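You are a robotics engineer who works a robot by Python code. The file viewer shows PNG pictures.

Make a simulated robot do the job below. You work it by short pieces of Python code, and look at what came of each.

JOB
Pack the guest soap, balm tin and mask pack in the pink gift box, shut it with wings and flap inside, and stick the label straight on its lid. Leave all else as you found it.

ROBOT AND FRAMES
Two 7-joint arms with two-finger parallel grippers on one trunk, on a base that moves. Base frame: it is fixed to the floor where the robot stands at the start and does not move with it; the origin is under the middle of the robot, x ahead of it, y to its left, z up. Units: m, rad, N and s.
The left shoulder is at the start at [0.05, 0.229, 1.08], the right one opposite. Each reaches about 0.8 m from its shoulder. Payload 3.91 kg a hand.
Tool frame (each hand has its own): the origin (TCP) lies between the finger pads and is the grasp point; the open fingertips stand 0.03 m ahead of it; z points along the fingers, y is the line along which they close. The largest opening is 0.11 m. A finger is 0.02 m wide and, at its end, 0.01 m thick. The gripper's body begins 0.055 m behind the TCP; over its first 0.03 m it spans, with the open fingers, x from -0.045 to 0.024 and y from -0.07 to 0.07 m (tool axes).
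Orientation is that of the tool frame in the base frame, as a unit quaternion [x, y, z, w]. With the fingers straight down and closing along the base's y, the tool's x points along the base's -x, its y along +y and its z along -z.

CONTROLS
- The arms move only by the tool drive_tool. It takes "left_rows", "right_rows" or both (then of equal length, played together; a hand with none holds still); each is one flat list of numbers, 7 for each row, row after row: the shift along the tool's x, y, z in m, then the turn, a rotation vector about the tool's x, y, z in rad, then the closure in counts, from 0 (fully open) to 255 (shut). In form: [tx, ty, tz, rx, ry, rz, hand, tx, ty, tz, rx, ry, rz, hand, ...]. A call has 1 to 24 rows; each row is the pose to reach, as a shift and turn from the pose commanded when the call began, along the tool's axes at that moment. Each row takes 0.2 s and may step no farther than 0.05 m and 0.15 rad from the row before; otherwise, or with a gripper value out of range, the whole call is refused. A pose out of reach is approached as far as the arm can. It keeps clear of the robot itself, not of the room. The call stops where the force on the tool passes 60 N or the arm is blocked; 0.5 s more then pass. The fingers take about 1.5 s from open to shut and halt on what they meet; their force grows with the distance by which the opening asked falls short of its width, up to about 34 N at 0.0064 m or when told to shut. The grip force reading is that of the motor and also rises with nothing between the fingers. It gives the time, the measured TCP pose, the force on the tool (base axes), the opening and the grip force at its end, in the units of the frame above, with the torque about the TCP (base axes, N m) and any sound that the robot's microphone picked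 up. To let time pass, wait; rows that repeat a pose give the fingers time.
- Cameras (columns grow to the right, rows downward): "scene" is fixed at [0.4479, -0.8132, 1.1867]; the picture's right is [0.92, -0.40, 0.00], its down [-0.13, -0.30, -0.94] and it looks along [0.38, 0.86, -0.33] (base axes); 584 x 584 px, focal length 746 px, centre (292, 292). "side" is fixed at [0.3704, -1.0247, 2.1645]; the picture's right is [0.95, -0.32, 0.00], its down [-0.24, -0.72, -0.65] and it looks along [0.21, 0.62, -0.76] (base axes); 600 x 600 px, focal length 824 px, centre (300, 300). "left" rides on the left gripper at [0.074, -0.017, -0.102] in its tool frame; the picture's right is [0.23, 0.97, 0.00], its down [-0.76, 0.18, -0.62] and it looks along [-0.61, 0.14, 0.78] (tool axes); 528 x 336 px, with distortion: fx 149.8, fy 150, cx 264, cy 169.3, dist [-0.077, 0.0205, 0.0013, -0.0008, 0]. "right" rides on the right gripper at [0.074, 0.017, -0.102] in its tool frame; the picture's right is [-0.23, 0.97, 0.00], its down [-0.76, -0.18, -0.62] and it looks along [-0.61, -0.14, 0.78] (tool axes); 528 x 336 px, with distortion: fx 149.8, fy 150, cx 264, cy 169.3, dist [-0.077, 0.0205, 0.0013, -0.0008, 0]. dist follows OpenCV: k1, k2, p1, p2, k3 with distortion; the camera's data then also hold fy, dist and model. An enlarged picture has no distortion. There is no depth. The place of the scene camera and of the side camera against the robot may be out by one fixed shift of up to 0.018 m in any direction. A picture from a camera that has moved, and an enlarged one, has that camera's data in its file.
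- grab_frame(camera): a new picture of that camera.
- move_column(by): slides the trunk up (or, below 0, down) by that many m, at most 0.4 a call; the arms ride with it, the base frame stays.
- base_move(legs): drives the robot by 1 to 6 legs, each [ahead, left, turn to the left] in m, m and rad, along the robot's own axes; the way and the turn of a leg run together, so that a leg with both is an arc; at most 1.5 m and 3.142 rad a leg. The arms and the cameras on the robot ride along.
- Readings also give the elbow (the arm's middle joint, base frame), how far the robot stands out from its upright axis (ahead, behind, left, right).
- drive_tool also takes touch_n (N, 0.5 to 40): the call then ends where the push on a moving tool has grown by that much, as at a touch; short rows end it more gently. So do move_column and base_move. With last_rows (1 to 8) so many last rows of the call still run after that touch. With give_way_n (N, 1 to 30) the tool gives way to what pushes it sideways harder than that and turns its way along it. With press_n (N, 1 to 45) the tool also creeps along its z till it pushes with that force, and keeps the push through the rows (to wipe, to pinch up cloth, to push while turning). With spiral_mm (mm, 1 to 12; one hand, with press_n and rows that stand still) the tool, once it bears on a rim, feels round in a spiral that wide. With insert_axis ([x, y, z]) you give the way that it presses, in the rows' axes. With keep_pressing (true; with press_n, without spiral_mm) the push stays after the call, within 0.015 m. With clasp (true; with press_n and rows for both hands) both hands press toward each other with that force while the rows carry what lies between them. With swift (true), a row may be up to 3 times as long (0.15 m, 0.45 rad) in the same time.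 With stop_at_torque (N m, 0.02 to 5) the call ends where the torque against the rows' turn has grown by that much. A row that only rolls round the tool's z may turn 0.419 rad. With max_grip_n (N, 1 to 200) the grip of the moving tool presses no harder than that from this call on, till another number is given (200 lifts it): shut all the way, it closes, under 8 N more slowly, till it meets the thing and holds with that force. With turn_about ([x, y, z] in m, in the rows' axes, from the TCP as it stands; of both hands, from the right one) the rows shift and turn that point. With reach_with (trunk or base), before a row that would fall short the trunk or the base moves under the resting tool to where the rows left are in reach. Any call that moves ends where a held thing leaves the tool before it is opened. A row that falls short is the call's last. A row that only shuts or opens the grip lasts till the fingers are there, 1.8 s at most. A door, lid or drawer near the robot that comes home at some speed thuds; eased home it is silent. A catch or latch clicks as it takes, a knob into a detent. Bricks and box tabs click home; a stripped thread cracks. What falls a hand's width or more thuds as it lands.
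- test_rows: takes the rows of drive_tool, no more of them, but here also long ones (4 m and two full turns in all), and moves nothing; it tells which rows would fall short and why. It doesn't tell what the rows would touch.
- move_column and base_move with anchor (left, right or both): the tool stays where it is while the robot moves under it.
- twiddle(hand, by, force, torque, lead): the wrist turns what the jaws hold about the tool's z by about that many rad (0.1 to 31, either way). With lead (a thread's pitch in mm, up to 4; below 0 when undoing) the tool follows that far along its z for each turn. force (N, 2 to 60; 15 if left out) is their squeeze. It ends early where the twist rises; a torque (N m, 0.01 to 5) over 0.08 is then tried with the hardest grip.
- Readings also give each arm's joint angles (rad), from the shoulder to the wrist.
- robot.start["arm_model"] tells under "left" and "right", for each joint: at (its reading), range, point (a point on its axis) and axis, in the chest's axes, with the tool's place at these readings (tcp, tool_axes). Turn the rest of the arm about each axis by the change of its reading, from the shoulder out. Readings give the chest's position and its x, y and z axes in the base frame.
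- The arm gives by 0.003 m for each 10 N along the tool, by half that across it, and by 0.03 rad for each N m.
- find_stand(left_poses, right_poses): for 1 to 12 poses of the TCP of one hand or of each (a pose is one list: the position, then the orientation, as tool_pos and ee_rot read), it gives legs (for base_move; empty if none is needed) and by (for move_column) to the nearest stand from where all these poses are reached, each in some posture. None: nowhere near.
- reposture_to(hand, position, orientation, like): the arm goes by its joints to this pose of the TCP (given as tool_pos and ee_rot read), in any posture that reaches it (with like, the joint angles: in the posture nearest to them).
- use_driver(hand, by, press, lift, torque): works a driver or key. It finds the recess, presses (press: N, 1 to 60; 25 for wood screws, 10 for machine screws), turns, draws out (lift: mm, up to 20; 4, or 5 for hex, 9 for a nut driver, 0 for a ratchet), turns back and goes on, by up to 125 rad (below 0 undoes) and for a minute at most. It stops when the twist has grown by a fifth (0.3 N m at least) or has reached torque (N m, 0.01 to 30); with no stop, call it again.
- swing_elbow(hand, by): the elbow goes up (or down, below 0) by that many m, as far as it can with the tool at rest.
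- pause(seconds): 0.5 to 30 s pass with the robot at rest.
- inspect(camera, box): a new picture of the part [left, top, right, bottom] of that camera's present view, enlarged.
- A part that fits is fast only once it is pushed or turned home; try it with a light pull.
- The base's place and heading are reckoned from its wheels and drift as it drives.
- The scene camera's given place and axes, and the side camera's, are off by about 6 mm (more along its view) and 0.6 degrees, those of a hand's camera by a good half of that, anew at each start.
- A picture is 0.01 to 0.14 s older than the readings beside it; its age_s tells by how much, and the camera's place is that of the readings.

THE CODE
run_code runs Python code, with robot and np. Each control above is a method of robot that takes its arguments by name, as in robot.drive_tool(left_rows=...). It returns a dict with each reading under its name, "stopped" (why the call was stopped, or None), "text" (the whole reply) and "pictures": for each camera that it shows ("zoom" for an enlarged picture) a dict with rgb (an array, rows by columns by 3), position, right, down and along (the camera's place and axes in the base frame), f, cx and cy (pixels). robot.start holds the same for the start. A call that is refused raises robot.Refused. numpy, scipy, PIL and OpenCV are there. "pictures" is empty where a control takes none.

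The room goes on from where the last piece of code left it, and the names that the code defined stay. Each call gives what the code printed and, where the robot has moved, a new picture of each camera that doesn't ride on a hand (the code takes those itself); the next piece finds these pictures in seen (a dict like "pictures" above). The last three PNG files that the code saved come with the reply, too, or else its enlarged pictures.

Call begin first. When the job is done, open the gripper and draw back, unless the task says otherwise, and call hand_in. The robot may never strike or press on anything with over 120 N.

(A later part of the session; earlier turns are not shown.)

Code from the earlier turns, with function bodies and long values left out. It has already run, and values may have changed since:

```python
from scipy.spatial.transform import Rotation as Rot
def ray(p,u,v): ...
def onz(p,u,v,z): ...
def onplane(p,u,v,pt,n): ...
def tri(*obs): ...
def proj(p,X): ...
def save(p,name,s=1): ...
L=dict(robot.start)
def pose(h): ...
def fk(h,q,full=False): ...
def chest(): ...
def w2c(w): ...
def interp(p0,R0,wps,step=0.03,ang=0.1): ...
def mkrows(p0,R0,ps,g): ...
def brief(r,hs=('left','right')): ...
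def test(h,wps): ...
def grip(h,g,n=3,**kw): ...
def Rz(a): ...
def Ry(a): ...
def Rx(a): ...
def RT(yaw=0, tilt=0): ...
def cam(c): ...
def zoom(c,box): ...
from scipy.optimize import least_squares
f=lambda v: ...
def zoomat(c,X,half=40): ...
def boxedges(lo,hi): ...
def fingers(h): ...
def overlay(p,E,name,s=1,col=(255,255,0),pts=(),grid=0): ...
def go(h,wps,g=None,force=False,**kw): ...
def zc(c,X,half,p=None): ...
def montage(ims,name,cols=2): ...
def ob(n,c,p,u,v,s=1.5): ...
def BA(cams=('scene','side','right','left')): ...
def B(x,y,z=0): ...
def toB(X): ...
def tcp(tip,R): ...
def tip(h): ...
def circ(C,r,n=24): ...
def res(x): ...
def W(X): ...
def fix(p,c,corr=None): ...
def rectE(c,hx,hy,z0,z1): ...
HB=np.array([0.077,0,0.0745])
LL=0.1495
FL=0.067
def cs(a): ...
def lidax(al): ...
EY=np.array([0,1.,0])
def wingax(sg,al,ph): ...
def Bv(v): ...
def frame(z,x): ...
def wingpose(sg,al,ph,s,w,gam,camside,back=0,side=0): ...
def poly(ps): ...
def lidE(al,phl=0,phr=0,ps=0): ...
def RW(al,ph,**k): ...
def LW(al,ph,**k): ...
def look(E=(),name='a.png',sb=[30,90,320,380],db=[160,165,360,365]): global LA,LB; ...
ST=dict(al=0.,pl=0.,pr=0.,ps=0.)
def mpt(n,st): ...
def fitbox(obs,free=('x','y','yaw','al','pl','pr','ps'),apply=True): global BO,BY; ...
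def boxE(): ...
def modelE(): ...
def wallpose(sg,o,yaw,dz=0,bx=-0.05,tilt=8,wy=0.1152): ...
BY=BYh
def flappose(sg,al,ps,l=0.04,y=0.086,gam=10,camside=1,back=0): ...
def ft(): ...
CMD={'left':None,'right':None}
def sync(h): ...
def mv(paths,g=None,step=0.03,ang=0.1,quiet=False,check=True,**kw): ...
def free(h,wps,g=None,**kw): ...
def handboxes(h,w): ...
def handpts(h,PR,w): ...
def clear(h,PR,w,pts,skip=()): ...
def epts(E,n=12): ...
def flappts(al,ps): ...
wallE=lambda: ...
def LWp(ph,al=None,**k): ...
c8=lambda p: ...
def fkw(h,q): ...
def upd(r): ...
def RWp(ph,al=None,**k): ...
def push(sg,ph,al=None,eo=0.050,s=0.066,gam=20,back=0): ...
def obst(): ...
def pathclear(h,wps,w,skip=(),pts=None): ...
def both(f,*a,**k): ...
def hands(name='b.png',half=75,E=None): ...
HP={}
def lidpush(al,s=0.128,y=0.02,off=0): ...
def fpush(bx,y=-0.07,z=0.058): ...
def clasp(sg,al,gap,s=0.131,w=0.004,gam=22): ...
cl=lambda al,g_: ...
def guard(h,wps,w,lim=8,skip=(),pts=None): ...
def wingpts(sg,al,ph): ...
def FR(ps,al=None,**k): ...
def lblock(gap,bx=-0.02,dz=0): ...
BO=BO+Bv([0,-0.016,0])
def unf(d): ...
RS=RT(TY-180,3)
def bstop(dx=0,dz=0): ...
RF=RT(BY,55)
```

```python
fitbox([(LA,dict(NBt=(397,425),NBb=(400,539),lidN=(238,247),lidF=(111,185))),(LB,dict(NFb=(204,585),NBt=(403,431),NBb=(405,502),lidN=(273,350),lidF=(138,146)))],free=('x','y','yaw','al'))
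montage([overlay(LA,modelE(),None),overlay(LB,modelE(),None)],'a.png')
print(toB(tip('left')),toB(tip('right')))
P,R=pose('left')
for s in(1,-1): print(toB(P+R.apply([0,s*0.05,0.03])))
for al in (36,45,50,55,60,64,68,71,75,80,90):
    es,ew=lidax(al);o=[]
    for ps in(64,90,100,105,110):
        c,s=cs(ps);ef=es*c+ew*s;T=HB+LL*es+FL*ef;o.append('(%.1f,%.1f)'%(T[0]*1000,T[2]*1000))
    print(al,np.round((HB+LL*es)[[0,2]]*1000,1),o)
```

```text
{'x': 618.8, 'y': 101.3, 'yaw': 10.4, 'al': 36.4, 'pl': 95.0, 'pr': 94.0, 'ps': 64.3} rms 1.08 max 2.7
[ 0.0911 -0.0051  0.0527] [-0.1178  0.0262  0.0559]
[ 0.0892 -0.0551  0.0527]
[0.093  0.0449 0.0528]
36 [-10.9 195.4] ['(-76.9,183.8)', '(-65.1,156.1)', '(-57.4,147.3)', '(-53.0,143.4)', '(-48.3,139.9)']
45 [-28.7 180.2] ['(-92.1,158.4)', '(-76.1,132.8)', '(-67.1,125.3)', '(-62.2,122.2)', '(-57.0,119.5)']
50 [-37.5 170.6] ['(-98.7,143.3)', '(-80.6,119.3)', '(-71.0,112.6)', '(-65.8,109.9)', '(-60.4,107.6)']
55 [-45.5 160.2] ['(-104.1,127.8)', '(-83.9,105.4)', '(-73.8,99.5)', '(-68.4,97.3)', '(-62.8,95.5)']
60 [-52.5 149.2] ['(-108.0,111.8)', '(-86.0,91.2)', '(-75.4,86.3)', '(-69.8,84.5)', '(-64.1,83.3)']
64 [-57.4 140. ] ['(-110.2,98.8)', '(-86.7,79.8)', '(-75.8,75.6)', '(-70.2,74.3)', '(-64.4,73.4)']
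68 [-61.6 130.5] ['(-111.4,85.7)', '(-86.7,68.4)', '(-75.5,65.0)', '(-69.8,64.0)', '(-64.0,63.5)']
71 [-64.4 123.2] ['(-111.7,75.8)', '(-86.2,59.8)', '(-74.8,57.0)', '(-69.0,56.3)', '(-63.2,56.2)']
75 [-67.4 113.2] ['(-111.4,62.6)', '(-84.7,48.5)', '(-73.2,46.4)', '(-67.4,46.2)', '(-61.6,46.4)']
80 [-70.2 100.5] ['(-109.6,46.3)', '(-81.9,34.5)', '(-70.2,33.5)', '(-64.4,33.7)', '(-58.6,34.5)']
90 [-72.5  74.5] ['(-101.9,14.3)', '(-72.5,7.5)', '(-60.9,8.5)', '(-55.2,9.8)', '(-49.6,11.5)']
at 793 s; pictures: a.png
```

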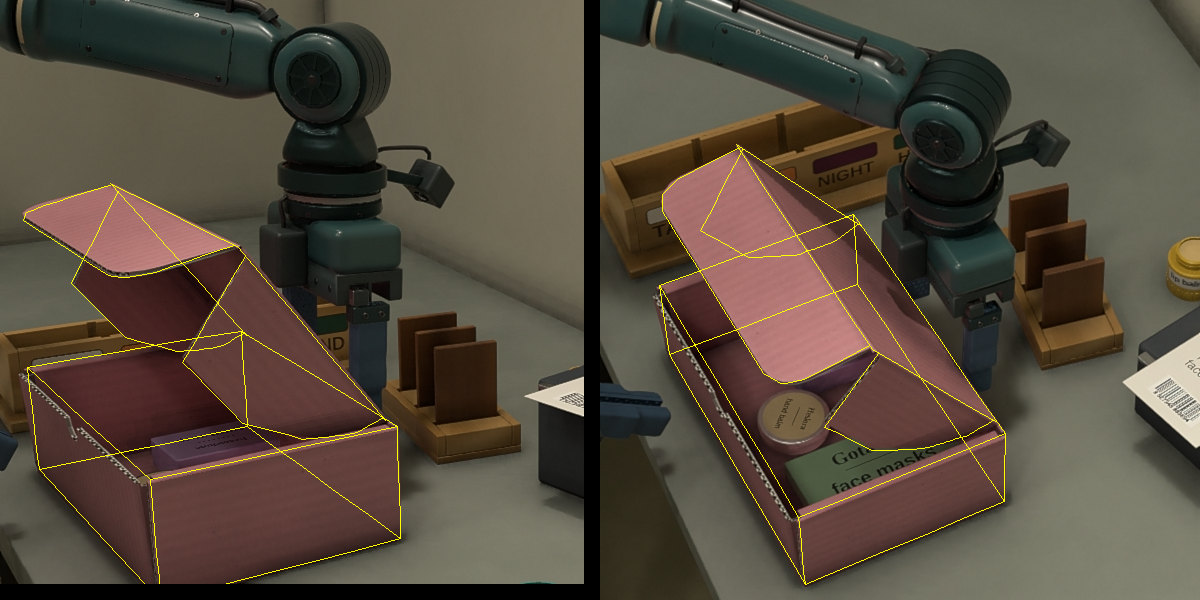

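```python
def RK(tilt): return RT(BY,tilt)*Rot.from_rotvec([0,0,-np.pi/2])
def tuck(al,ps,tilt,l=0.038,y=-0.045,off=0.0):
    es,ew=lidax(al);c,s=cs(ps);ef=es*c+ew*s;nf=-es*s+ew*c
    C=B(*(HB+LL*es+l*ef-(0.0005+off)*nf+y*EY));R=RK(tilt)
    return C-R.apply([0,-0.0102,0.03]),R
TP=[(36.4,64.3,3),(44,72,10),(50,82,18),(54,94,24),(56,103,28),(59,105,30),(64,105,32),(68,104,32)]
w0=[(tcp(B(-0.15,-0.04,0.10),RF),RF),(tcp(B(-0.14,-0.05,0.20),RK(30)),RK(30)),tuck(36.4,64.3,3,off=0.03)]
wps=w0+[tuck(*t) for t in TP]
print(test('right',wps))
for t in TP: print(t,np.round(toB(tuck(*t)[0]+tuck(*t)[1].apply([0,0,0.03]))*1000,1))
print(pathclear('right',w0,0.004))
# distance to left forearm/hand
Pl,Rl=pose('left');wr=Pl-Rl.apply([0,0,0.215]);el=np.array(L['left_elbow'])
arm=np.r_[np.linspace(el,wr,20),np.linspace(wr,Pl-Rl.apply([0,0,0.06]),10)]
for PR in wps: print(clear('right',PR,0.0,arm),end=' ')
```

```text
right hand would fall short: row 2, 3 (row 2: the arm would meet the robot's body; short by 0.1 m and 1.431 rad; another posture of the arm reaches the last pose; with reach_with the robot looks for a place from which the rows are in reach)
(36.4, 64.3, 3) [-59.3 -45.  187.7]
(44, 72, 10) [-71.3 -45.  164.1]
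(50, 82, 18) [-75.8 -45.  142.4]
(54, 94, 24) [-73.8 -45.  126.3]
(56, 103, 28) [-70. -45. 118.]
(59, 105, 30) [-70.9 -45.  110. ]
(64, 105, 32) [-73.8 -45.   97.4]
(68, 104, 32) [-76.  -45.   87.5]
(('tip', 30), 31, 34)
('tip', 244) ('body', 175) ('body', 88) ('body', 85) ('body', 105) ('wrist', 123) ('wrist', 135) ('wrist', 142) ('wrist', 149) ('wrist', 159) ('wrist', 164)
at 793 s; pictures: scene, side
```

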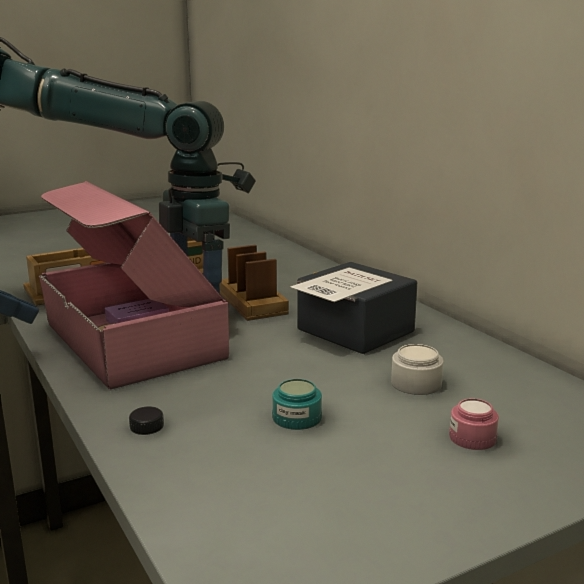

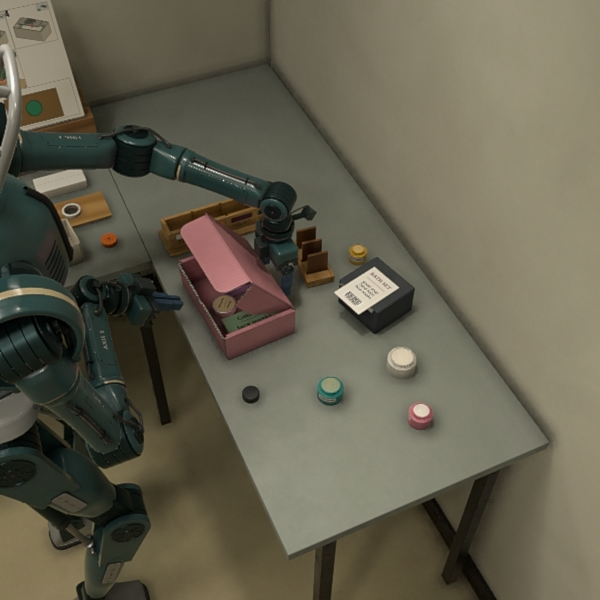

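```python
am=robot.start['arm_model']['right']
def ik(h,P,R,q0,w=0.02,elbow=None):
    rg=np.array(robot.start['arm_model'][h]['range']);q0=np.clip(q0,rg[:,0]+0.03,rg[:,1]-0.03)
    def res(q):
        p,r,pts=fkw(h,q);e=[(p-P)*10,(r*R.inv()).as_rotvec()*2,w*(q-q0)]
        if elbow is not None: e.append([0.3*(pts[3][2]-elbow)])
        return np.concatenate(e)
    s=least_squares(res,q0,bounds=(rg[:,0]+0.02,rg[:,1]-0.02));p,r,pts=fkw(h,s.x)
    return s.x,np.linalg.norm(p-P),(r*R.inv()).magnitude(),pts[3]
q=np.array(L['right_joint angles'])
for PR in wps:
    q,e,a,el=ik('right',*PR,q);print(np.round(q,2),round(e,4),round(a,3),np.round(el,3))
print()
q=np.array(am['at'])
for PR in wps[2:]:
    q,e,a,el=ik('right',*PR,q);print(np.round(q,2),round(e,4),round(a,3),np.round(el,3))
```

```text
[ 0.22  0.3  -1.4   2.2  -0.66 -1.65  1.19] 0.0 0.0 [ 0.309 -0.289  0.939]
[ 1.17  0.25 -1.46  2.32  0.75 -1.99  0.19] 0.0 0.0 [ 0.519 -0.25   1.116]
[ 1.2   0.2  -1.16  1.77  1.2  -1.94 -0.23] 0.0 0.0 [ 0.525 -0.237  1.13 ]
[ 1.16  0.21 -1.2   1.75  1.15 -1.88 -0.26] 0.0 0.0 [ 0.52  -0.24   1.117]
[ 1.11  0.25 -1.27  1.88  1.01 -1.83 -0.19] 0.0 0.0 [ 0.513 -0.253  1.103]
[ 1.07  0.28 -1.36  1.98  0.82 -1.77 -0.12] 0.0 0.0 [ 0.506 -0.263  1.091]
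[ 1.04  0.3  -1.44  2.01  0.67 -1.73 -0.08] 0.0 0.0 [ 0.501 -0.268  1.083]
[ 1.03  0.31 -1.49  2.02  0.57 -1.7  -0.05] 0.0 0.0 [ 0.498 -0.27   1.079]
[ 1.02  0.31 -1.52  2.03  0.51 -1.69 -0.03] 0.0 0.0 [ 0.495 -0.272  1.075]
[ 0.99  0.31 -1.57  2.03  0.44 -1.67 -0.  ] 0.0 0.0 [ 0.491 -0.273  1.069]
[ 0.98  0.31 -1.58  2.02  0.42 -1.65  0.  ] 0.0 0.0 [ 0.489 -0.274  1.064]

[ 1.85  0.23 -1.86  1.91 -1.57  1.29 -2.98] 0.0194 0.189 [ 0.532 -0.246  1.311]
[ 1.9   0.18 -2.02  1.9  -1.57  1.12 -2.98] 0.018 0.185 [ 0.529 -0.231  1.326]
[ 2.01  0.1  -2.19  1.93 -1.57  0.92 -2.98] 0.0058 0.062 [ 0.518 -0.207  1.354]
[ 1.98  0.06 -2.24  1.98 -1.77  0.91 -2.83] 0.0 0.0 [ 0.52  -0.195  1.346]
[ 1.94  0.02 -2.27  2.01 -1.99  0.95 -2.63] 0.0 0.0 [ 0.524 -0.184  1.332]
[ 1.91 -0.   -2.29  2.02 -2.11  0.99 -2.53] 0.0 0.0 [ 0.526 -0.176  1.323]
[ 1.88 -0.02 -2.31  2.03 -2.18  1.03 -2.47] 0.0 0.0 [ 0.527 -0.171  1.314]
[ 1.84 -0.04 -2.34  2.03 -2.26  1.07 -2.4 ] 0.0 0.0 [ 0.529 -0.164  1.301]
[ 1.81 -0.05 -2.35  2.02 -2.29  1.07 -2.38] 0.0 0.0 [ 0.53  -0.161  1.293]
at 793 s; pictures: none, as the robot has not moved
```

```python
def tuck(al,ps,tilt,l=0.037,y=-0.05,off=0.0):
    es,ew=lidax(al);c,s=cs(ps);ef=es*c+ew*s;nf=-es*s+ew*c
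    R=RK(tilt);slope=al+ps-90
    if tilt<=slope: C=B(*(HB+LL*es+l*ef-(0.0005+off)*nf+y*EY));return C-R.apply([0,-0.0102,0.03]),R
    C=B(*(HB+LL*es+(l+0.018)*ef-(0.0005+off)*nf+y*EY));return C-R.apply([0,0.0085,0.03]),R
def tp(x,y,z,R): return tcp(B(x,y,z),R),R
for t0 in(3,15,25):
    TP=[(36.4,64.3,t0),(44,72,max(t0,12)),(50,82,max(t0,20)),(54,94,26),(56,103,28),(59,105,30),(64,105,32),(68,104,32)]
    w0=[tp(-0.12,-0.04,0.075,RT(BY,50)*Rot.from_rotvec([0,0,-0.5])),tp(-0.115,-0.06,0.10,RK(38)),tp(-0.108,-0.06,0.16,RK(25)),tp(-0.105,-0.06,0.215,RK(max(t0,18))),tuck(36.4,64.3,t0,off=0.025)]
    wps=w0+[tuck(*t) for t in TP]
    print(t0,test('right',wps));print(pathclear('right',w0,0.004))
    print([clear('right',PR,0.0,arm) for PR in wps])
```

```text
3 every row is in reach
(('tip', 19), 26, 34)
[('tip', 218), ('body', 206), ('body', 161), ('body', 143), ('body', 90), ('body', 88), ('body', 111), ('wrist', 130), ('wrist', 142), ('wrist', 145), ('wrist', 152), ('wrist', 162), ('wrist', 167)]
15 every row is in reach
(('tip', 19), 26, 34)
[('tip', 218), ('body', 206), ('body', 161), ('body', 143), ('body', 103), ('body', 102), ('body', 115), ('wrist', 130), ('wrist', 142), ('wrist', 145), ('wrist', 152), ('wrist', 162), ('wrist', 167)]
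25 every row is in reach
(('tip', 19), 26, 33)
[('tip', 218), ('body', 206), ('body', 161), ('body', 152), ('body', 116), ('body', 114), ('body', 128), ('body', 138), ('wrist', 142), ('wrist', 145), ('wrist', 152), ('wrist', 162), ('wrist', 167)]
at 793 s; pictures: scene, side
```

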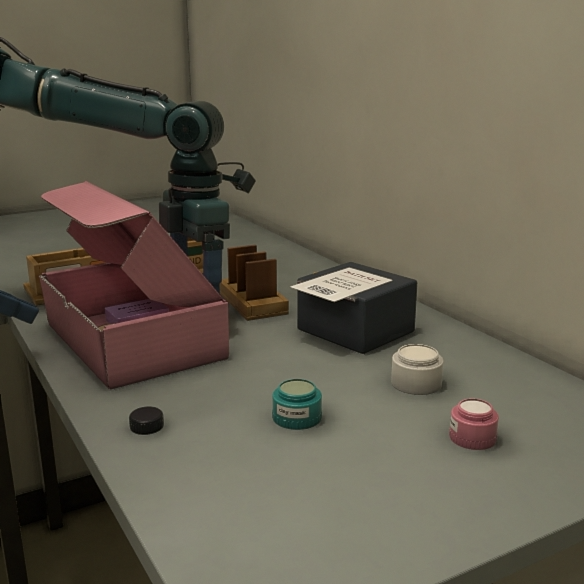

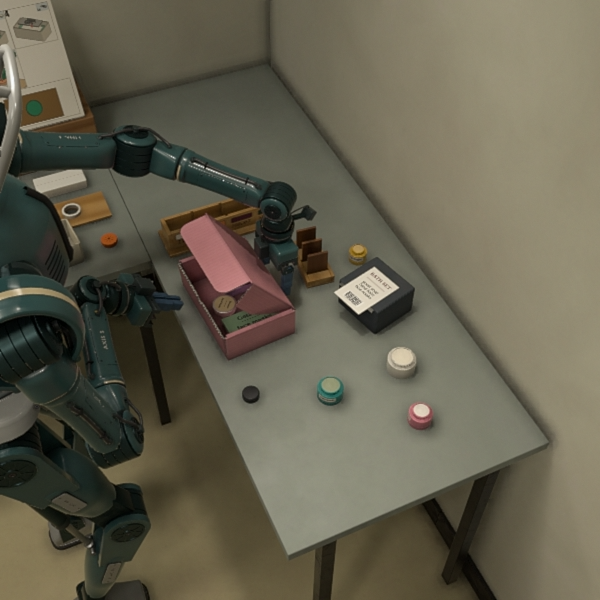

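```python
t0=10
w0=[tp(-0.12,-0.04,0.075,RT(BY,50)*Rot.from_rotvec([0,0,-0.5])),tp(-0.115,-0.06,0.10,RK(38)),tp(-0.108,-0.06,0.16,RK(25)),tp(-0.105,-0.06,0.215,RK(18)),tuck(36.4,64.3,t0,off=0.025),tuck(36.4,64.3,t0,off=0.008)]
r=free('right',w0,g=252,step=0.02,ang=0.08)
print(ft(),toB(tip('right')),toB(tip('left')),L['left_elbow'])
look(modelE()+fingers('right'))
p=fix(cam('right'),'right');montage([overlay(p,modelE(),None,2)],'b.png')
```

```text
> right joints allow a turn about the tool's z of: [3.316, -2.793]
right p [0.5633 0.042  1.0218] q [ 0.767 -0.636  0.057 -0.065] F [0.1 0.8 0.9] w 0.0 gf 16.9 
    J [ 1.314  0.279 -1.368  1.857  1.19  -1.744 -0.148] el [ 0.531  -0.2583  1.1577]
right dev mm [-0.4  1.7 -1.3] deg 0.37
left F[ 0.6 -0.7 -1.2] M[-0.02 -0.01  0.01] w0.0900 right F[-1.1 -0.3 -0.5] M[0.03 0.   0.  ] w0.0000 [-0.0601 -0.0485  0.1931] [ 0.0911 -0.0051  0.0527] [0.4719, 0.2779, 1.13]
at 801 s; pictures: scene, side, a.png
```

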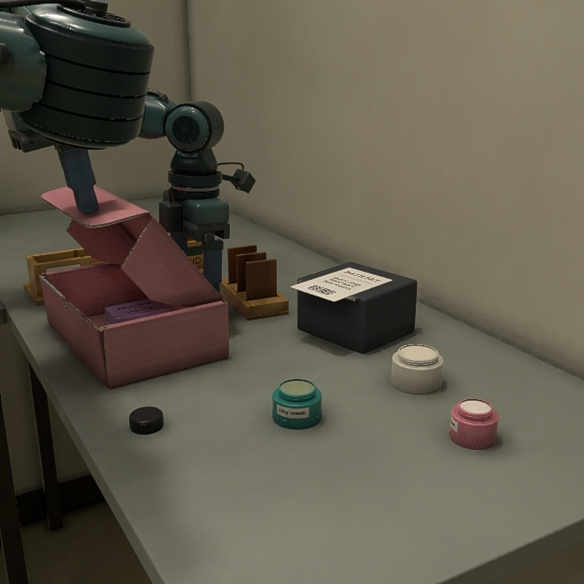

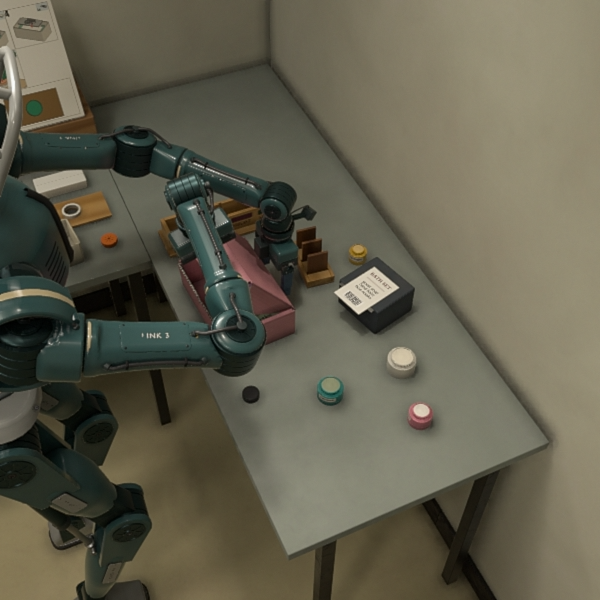

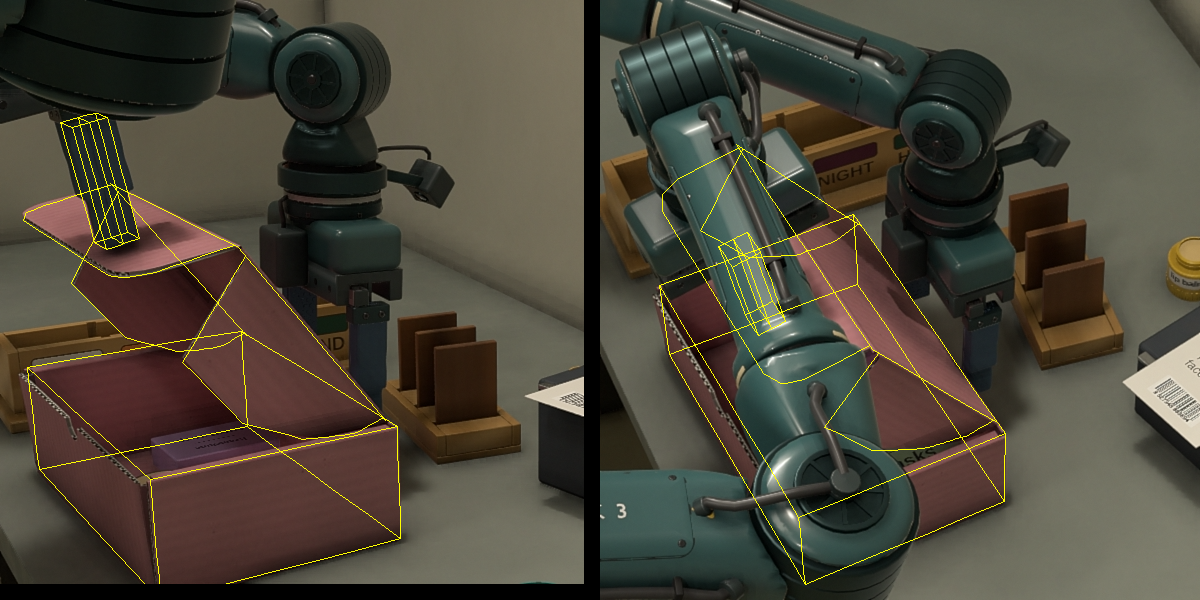

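```python
TP=[(36.4,64.3,10),(44,72,12),(50,82,20),(53,91,25)]
r=mv({'right':[tuck(*t) for t in TP]},step=0.006)
ST['al'],ST['ps']=53,91
print(ft(),toB(tip('right')))
def look2(sb=[20,190,200,370]):
    global LA,HP
    LA=fix(zoom('scene',sb),'scene');p=cam('right');q=fix(zc('right',tip('right'),90,p),'right');HP['right']=q
    montage([overlay(LA,modelE()+fingers('right'),None),overlay(q,modelE(),None,1.6)],'a.png')
look2([25,170,245,390])
```

```text
> right joints allow a turn about the tool's z of: [3.84, -3.665]
right p [0.542  0.0364 0.9556] q [ 0.751 -0.625  0.14  -0.164] F [-2.  -0.4  1. ] w 0.0 gf 17.1 
    J [ 1.201  0.318 -1.576  2.037  0.766 -1.648  0.035] el [ 0.5209 -0.2723  1.121 ]
right dev mm [-0.8  0.1 -1.1] deg 0.32
left F[ 0.6  0.1 -0.4] M[ 0.01 -0.03  0.02] w0.0900 right F[-1.1 -0.1  1.6] M[-0.01 -0.02  0.02] w0.0000 [-0.0746 -0.0501  0.1295]
at 805 s; pictures: scene, side, a.png
```

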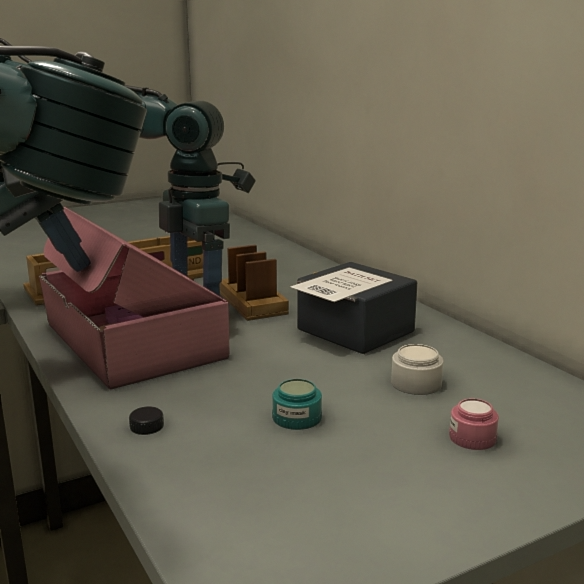

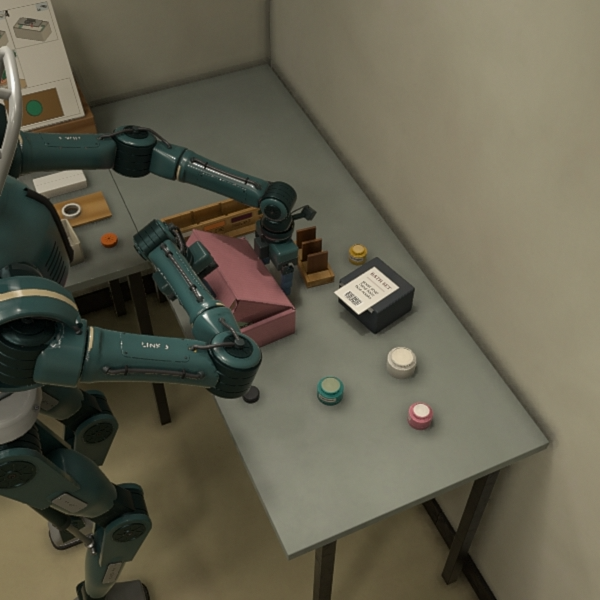

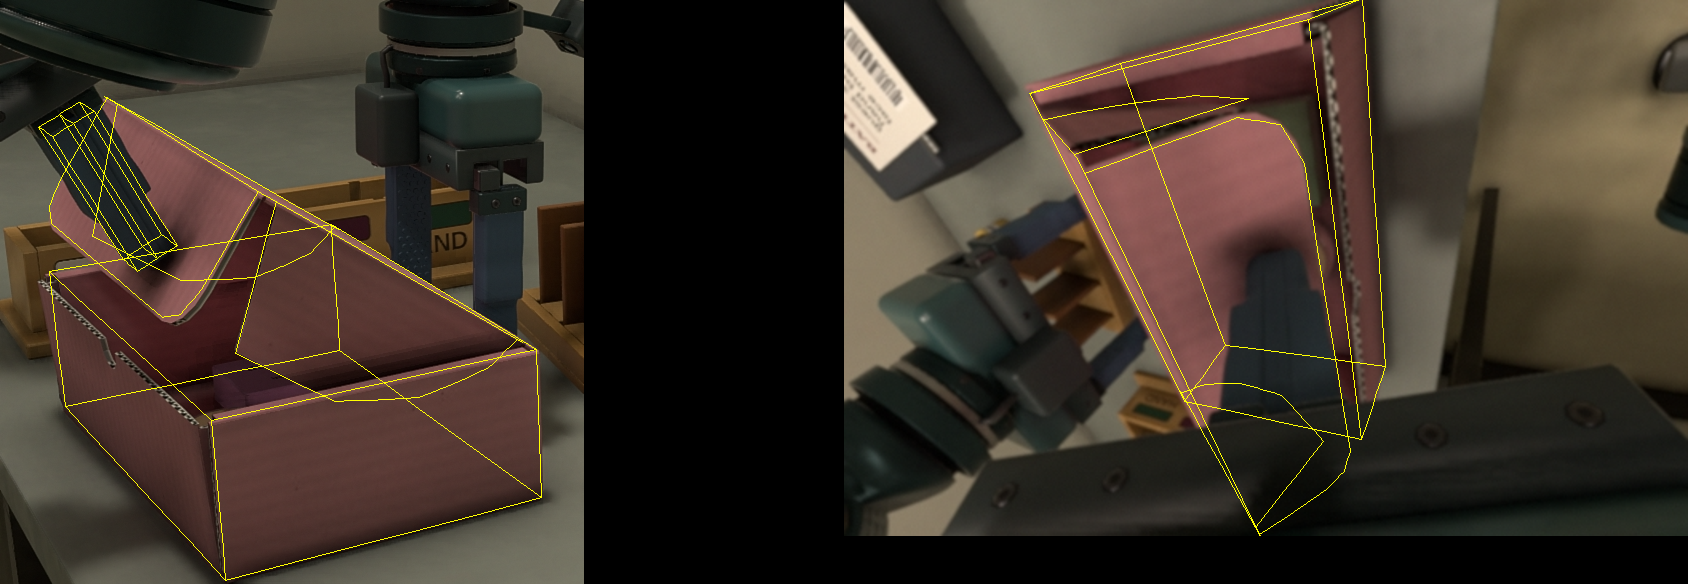

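```python
TP=[(55.5,99,27),(58,102,29),(61,103,31)]
r=mv({'right':[tuck(*t) for t in TP]},step=0.004)
ST['al'],ST['ps']=61,103
print(ft(),toB(tip('right')))
look2([25,220,165,360])
```

```text
> right joints allow a turn about the tool's z of: [3.491, -4.014]
right p [0.5395 0.0376 0.9306] q [ 0.743 -0.615  0.172 -0.202] F [-2.2 -0.1  1.1] w 0.0 gf 16.7 
    J [ 1.155  0.319 -1.667  2.049  0.583 -1.62   0.096] el [ 0.5125 -0.2718  1.1099]
right dev mm [-0.9  1.7 -0.4] deg 0.54
left F[ 1.8 -0.1 -0.3] M[ 0.02 -0.06  0.03] w0.0900 right F[-3.2 -0.   0.9] M[0.02 0.05 0.02] w0.0000 [-0.0742 -0.0485  0.1057]
at 808 s; pictures: scene, side, a.png
```

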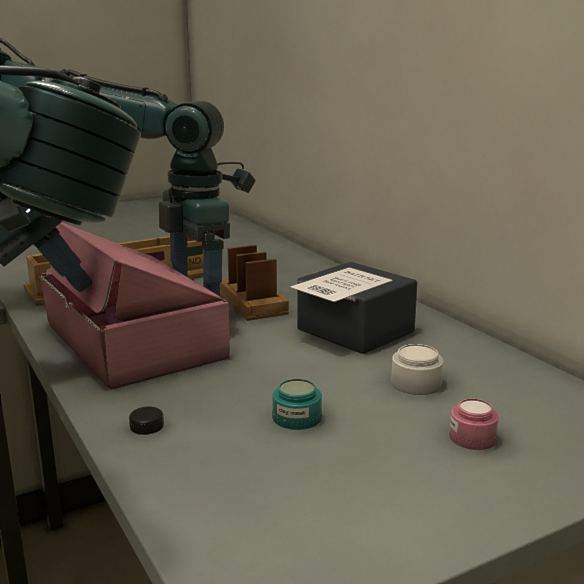

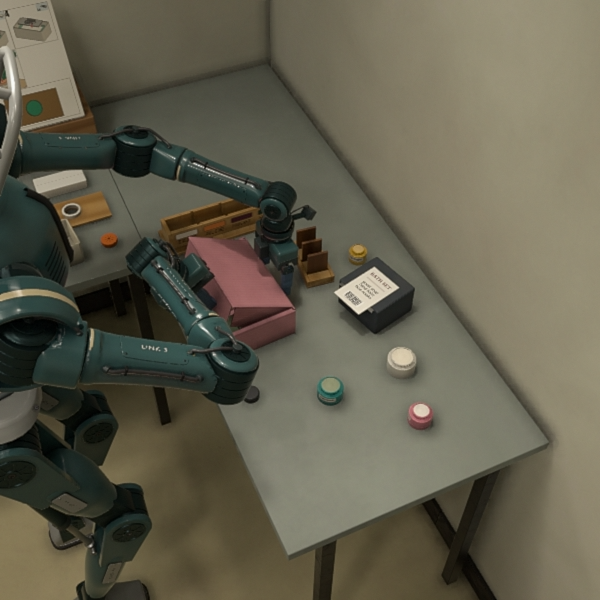

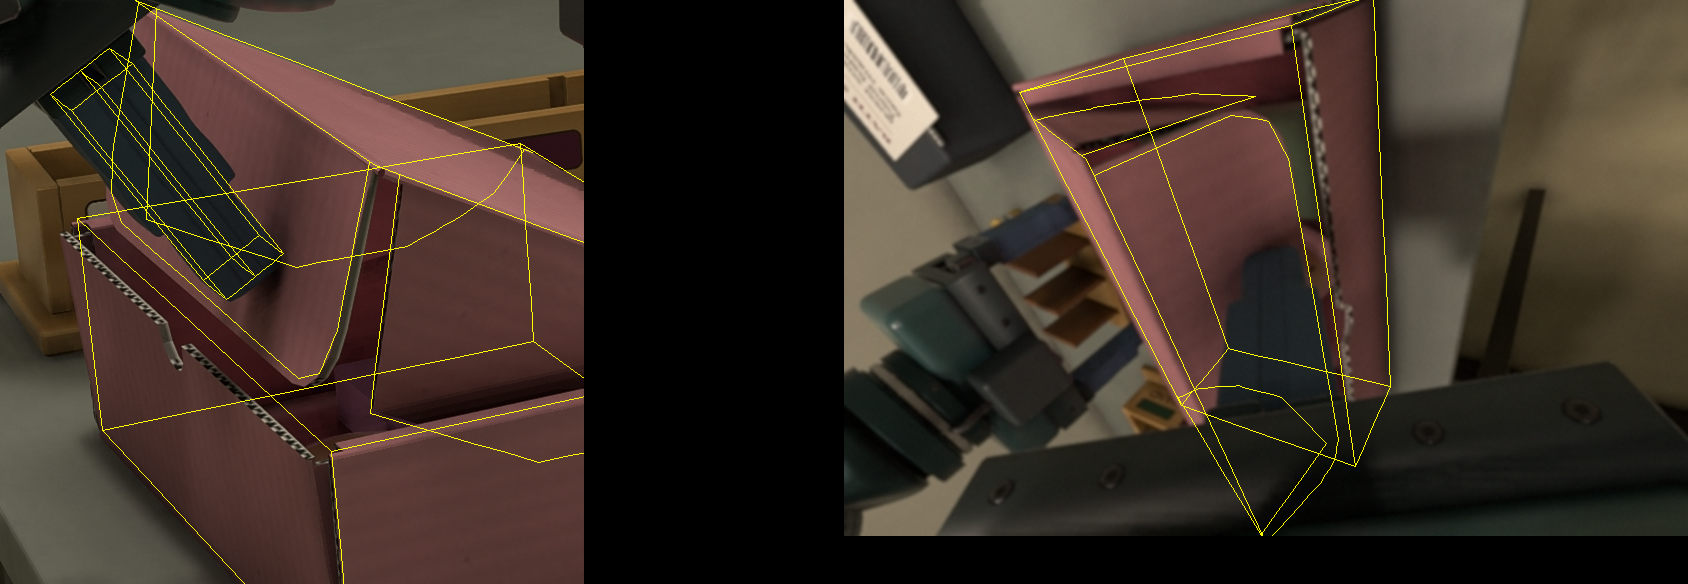

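```python
TP=[(64,102.5,32),(67,102,32),(70,101,32)]
r=mv({'right':[tuck(*t) for t in TP]},step=0.004)
ST['al'],ST['ps']=70,101
print(ft(),toB(tip('right')))
look2([25,220,165,360])
```

```text
> right joints allow a turn about the tool's z of: [3.491, -4.014]
right p [0.5339 0.0357 0.9072] q [ 0.74  -0.614  0.177 -0.212] F [-2.  -0.5  1.7] w 0.0 gf 16.4 
    J [ 1.114  0.319 -1.717  2.035  0.496 -1.588  0.124] el [ 0.5074 -0.274   1.0948]
right dev mm [-1.1  0.8 -1. ] deg 0.22
left F[2.  0.4 0.3] M[ 0.01 -0.08  0.04] w0.0899 right F[-2.4 -0.7  0.4] M[ 0.04  0.02 -0.05] w0.0000 [-0.0794 -0.0492  0.083 ]
at 811 s; pictures: scene, side, a.png
```

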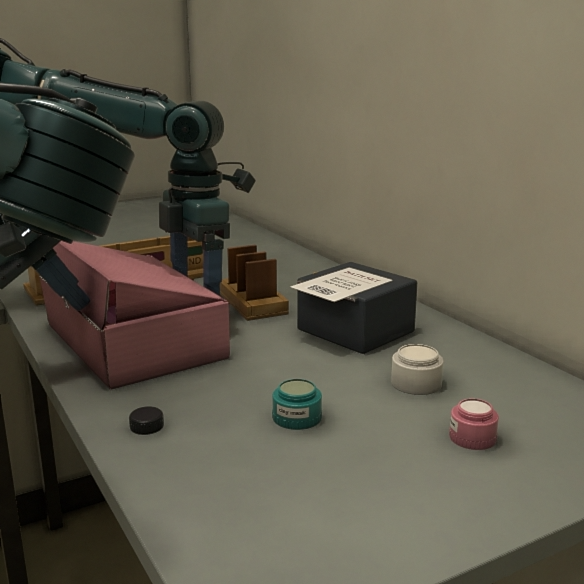

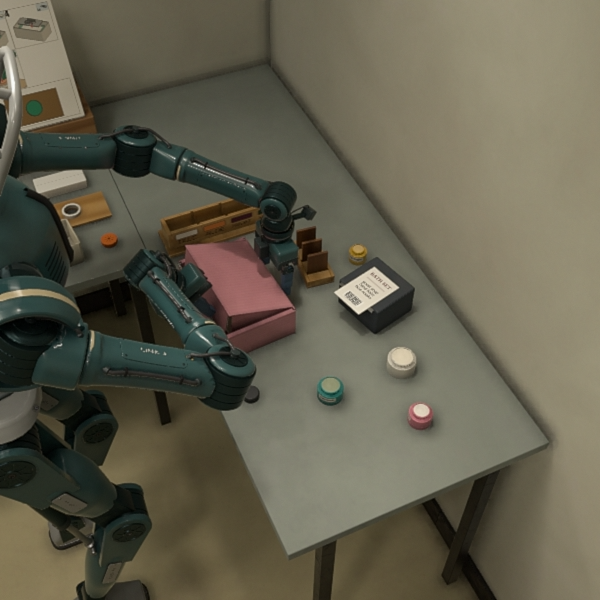

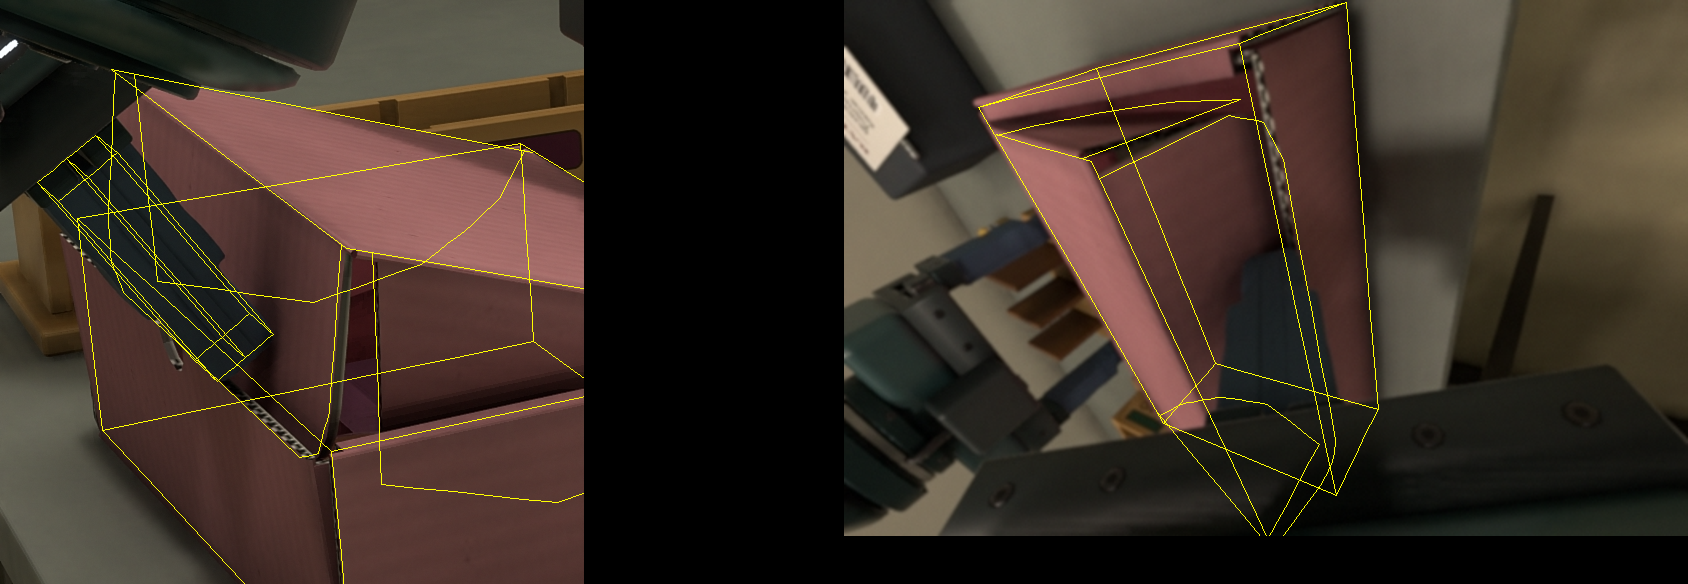

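```python
RS2=RT(BY-180,3)
def lp2(al,s=0.115,y=0.04,off=0):
    es,ew=lidax(al);C=HB+s*es-(0.0015+off)*ew+y*EY
    return tcp(B(*(C+[0.009,0,-0.001])),RS2),RS2
r=mv({'right':[tuck(70,99.5,32)]},step=0.002,quiet=True)
wl=[tp(0.097,-0.005,0.056,RS),tp(0.097,0.0,0.115,RS2),tp(0.06,0.03,0.135,RS2),lp2(70,off=0.02),lp2(70,off=0.004)]
print(test('left',wl));print(pathclear('left',wl[1:],0.09))
Pr,Rr=pose('right');rp=handpts('right',(Pr,Rr),0)
print([clear('left',PR,0.05,rp) for PR in wl+[lp2(90)]])
r=free('left',wl[:2],step=0.015)
r=mv({'left':wl[2:]},g={'left':w2c(0.05)},step=0.015)
print(ft(),L['left_elbow'])
look2([25,170,245,390])
```

```text
every row is in reach
(('tip', 3), 0, 17)
[('small', 130), ('small', 129), ('small', 104), ('body', 48), ('body', 36), ('body', 25)]
  > left joints allow a turn about the tool's z of: [0.698, -5.411]
left p [0.714  0.1195 0.9445] q [ 0.996  0.09  -0.024  0.002] F [0.1 0.2 0.5] w 0.09 gf 0.2 
    J [ 1.323  0.162 -1.429  0.96   1.351 -1.541 -2.286] el [0.4784 0.2918 1.1584]
left dev mm [-1.7  0.7  0.5] deg 0.26
  > left joints allow a turn about the tool's z of: [1.047, -5.061]
left p [0.5916 0.1369 0.9457] q [ 0.996  0.09  -0.024  0.003] F [ 1.  -0.4  0.2] w 0.0507 gf 0.1 
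    J [ 1.237  0.496 -1.44   1.669  1.325 -1.581 -1.915] el [0.4367 0.3883 1.1423]
left dev mm [-1.7 -0.  -1.3] deg 0.26
left F[ 0.4  0.5 -0.1] M[ 0.03 -0.03  0.  ] w0.0508 right F[-0.2  0.6 -0.1] M[-0.   -0.01 -0.02] w0.0000 [0.4367, 0.3883, 1.1423]
at 816 s; pictures: scene, side, a.png
```

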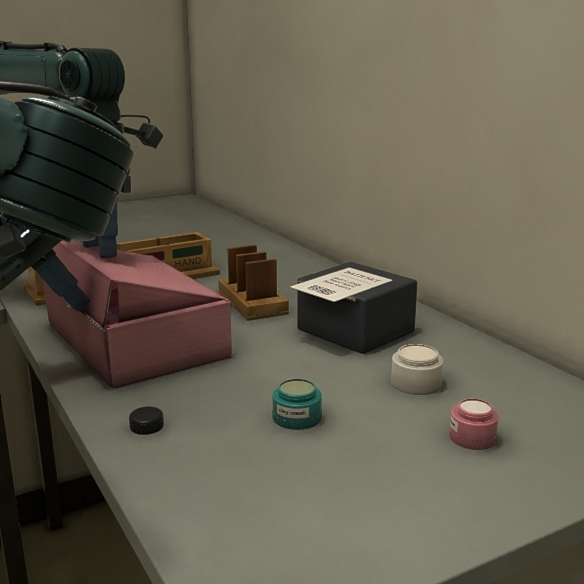

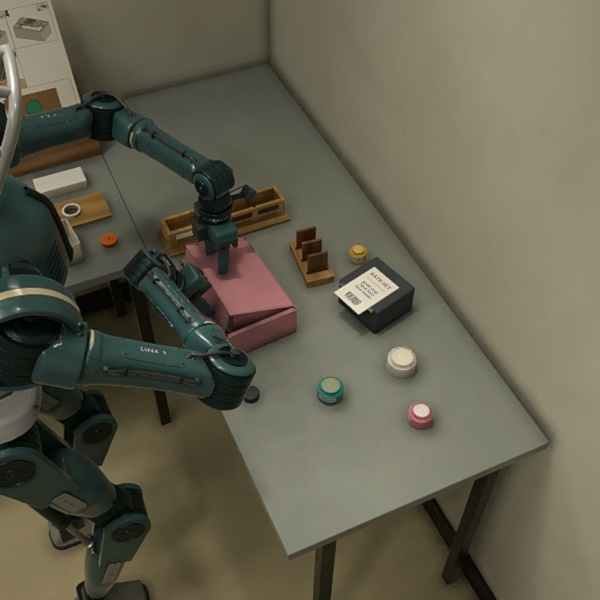

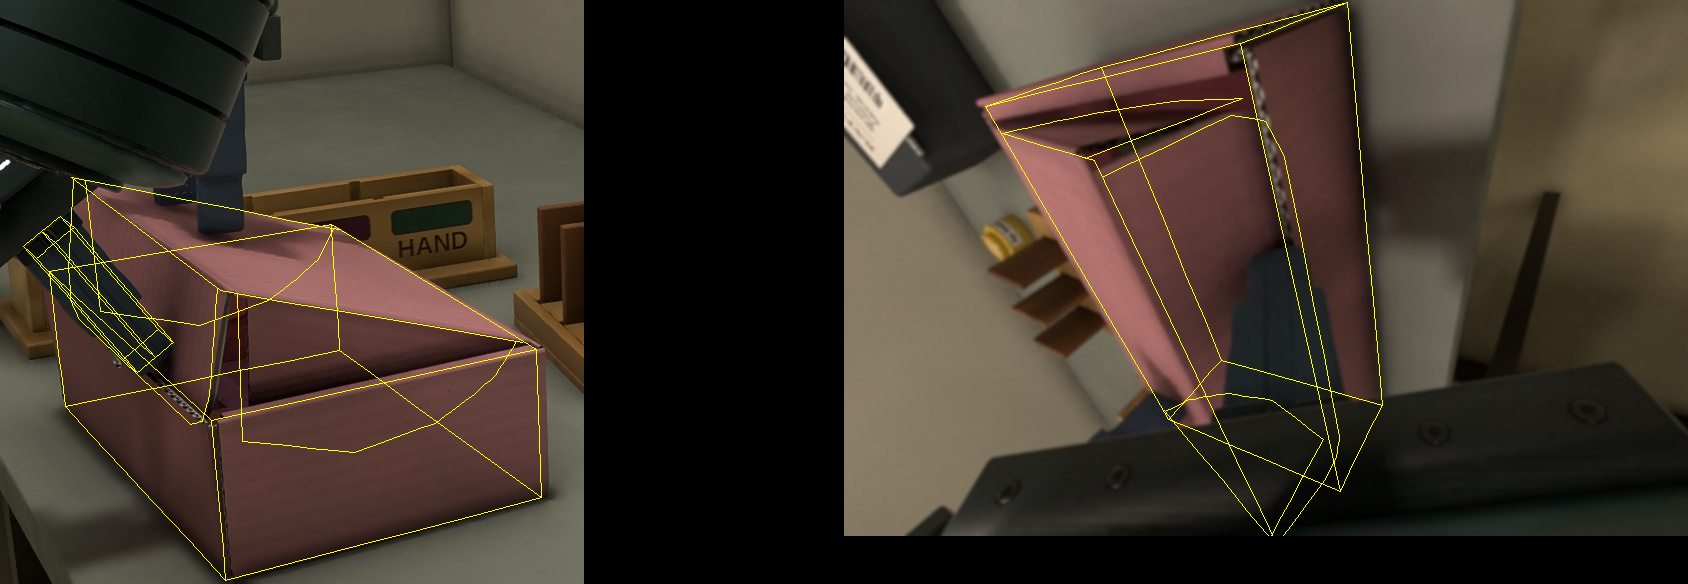

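```python
BO=BO+Bv([0.003,0,0])
r=mv({'left':[lp2(70.5,s=0.118)]},step=0.003,quiet=True)
Pr,Rr=CMD['right']
r=mv({'right':[(Pr+Bv([-0.012,0,0.001]),Rr),(Pr+Bv([-0.025,-0.05,0.0]),Rr)]},step=0.01,quiet=True)
r=mv({'left':[lp2(a,s=0.118) for a in(74,78,82,86)]},step=0.005)
ST['al'],ST['ps']=86,90
print(ft(),L['left_elbow'])
look2([25,220,245,440])
```

```text
> left joints allow a turn about the tool's z of: [1.047, -5.236]
left p [0.584  0.1364 0.9131] q [ 0.996  0.09  -0.025  0.003] F [0.3 0.2 1.1] w 0.0508 gf 0.0 
    J [ 1.199  0.496 -1.497  1.663  1.285 -1.511 -1.906] el [0.4287 0.3893 1.1307]
left dev mm [-0.9  0.8  0.9] deg 0.16
left F[ 0.8 -0.9  1.4] M[ 0.02 -0.   -0.04] w0.0508 right F[-0.1  0.3  0.6] M[-0.04  0.02 -0.05] w0.0000 [0.4287, 0.3893, 1.1307]
at 822 s; pictures: scene, side, a.png
```

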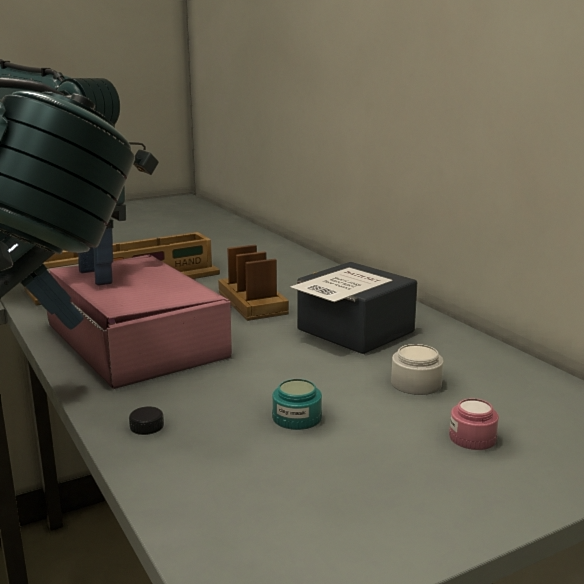

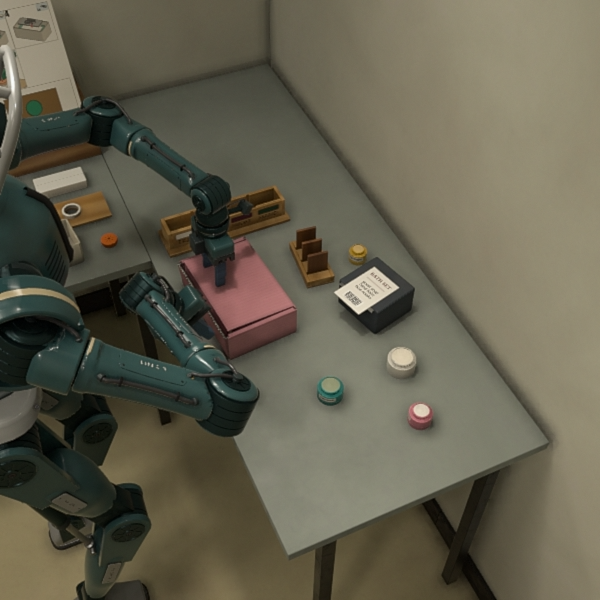

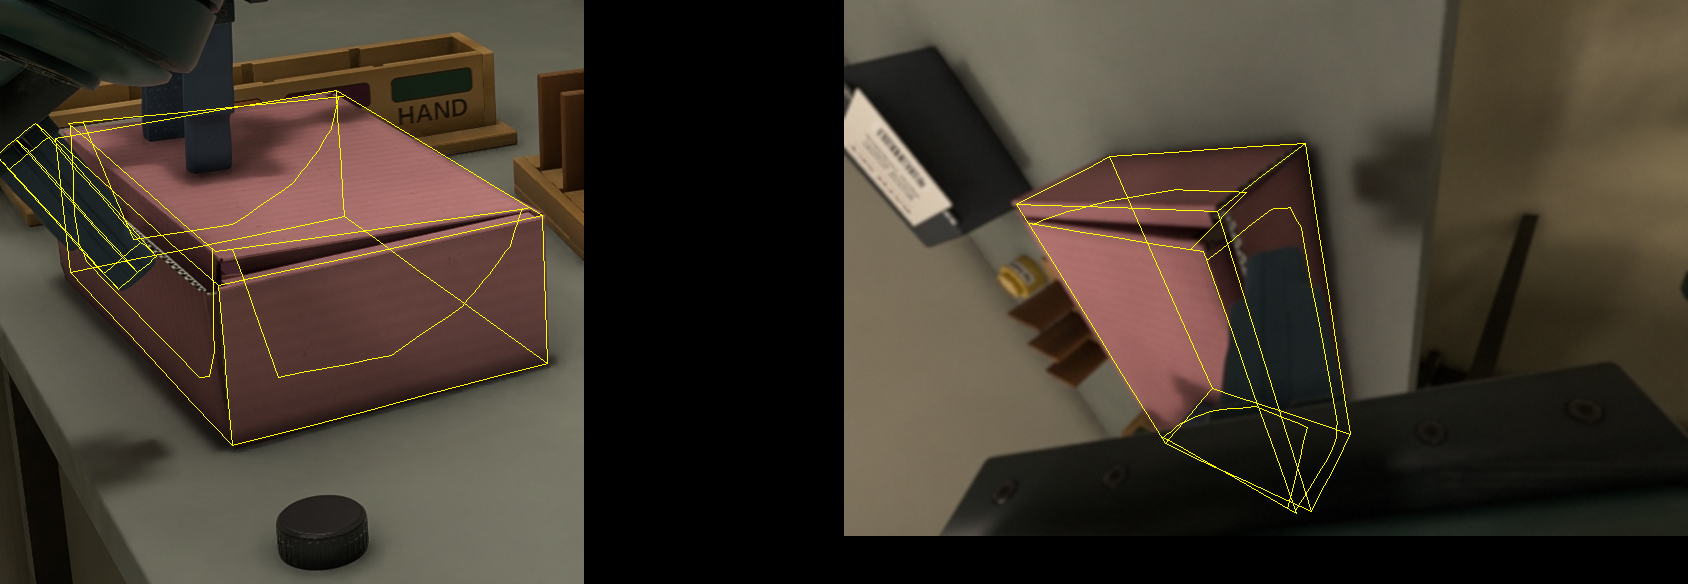

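```python
for a in(89,90.5,91.5,92.5):
    r=mv({'left':[lp2(a,s=0.118)]},step=0.003,quiet=True)
    print(a,ft(),np.round(toB(tip('left')),4))
    if L['left_ft_force'][2]>4: break
ST['al']=90
look2([25,220,245,440])
```

```text
89 left F[-0.1  0.1  1.7] M[ 0.07 -0.01 -0.02] w0.0508 right F[ 0.  -0.9 -0.8] M[0.04 0.02 0.  ] w0.0000 [-0.0335  0.0404  0.0766]
90.5 left F[-0.8 -1.1  2.8] M[ 0.07 -0.01  0.  ] w0.0508 right F[ 0.7 -0.8 -0.2] M[ 0.03 -0.01  0.  ] w0.0000 [-0.0334  0.0394  0.0749]
91.5 left F[-1.   0.9  7.1] M[ 0.11 -0.03 -0.01] w0.0508 right F[-0.2 -0.1  0.1] M[ 0.01  0.03 -0.03] w0.0000 [-0.0334  0.0395  0.0748]
at 827 s; pictures: scene, side, a.png
```

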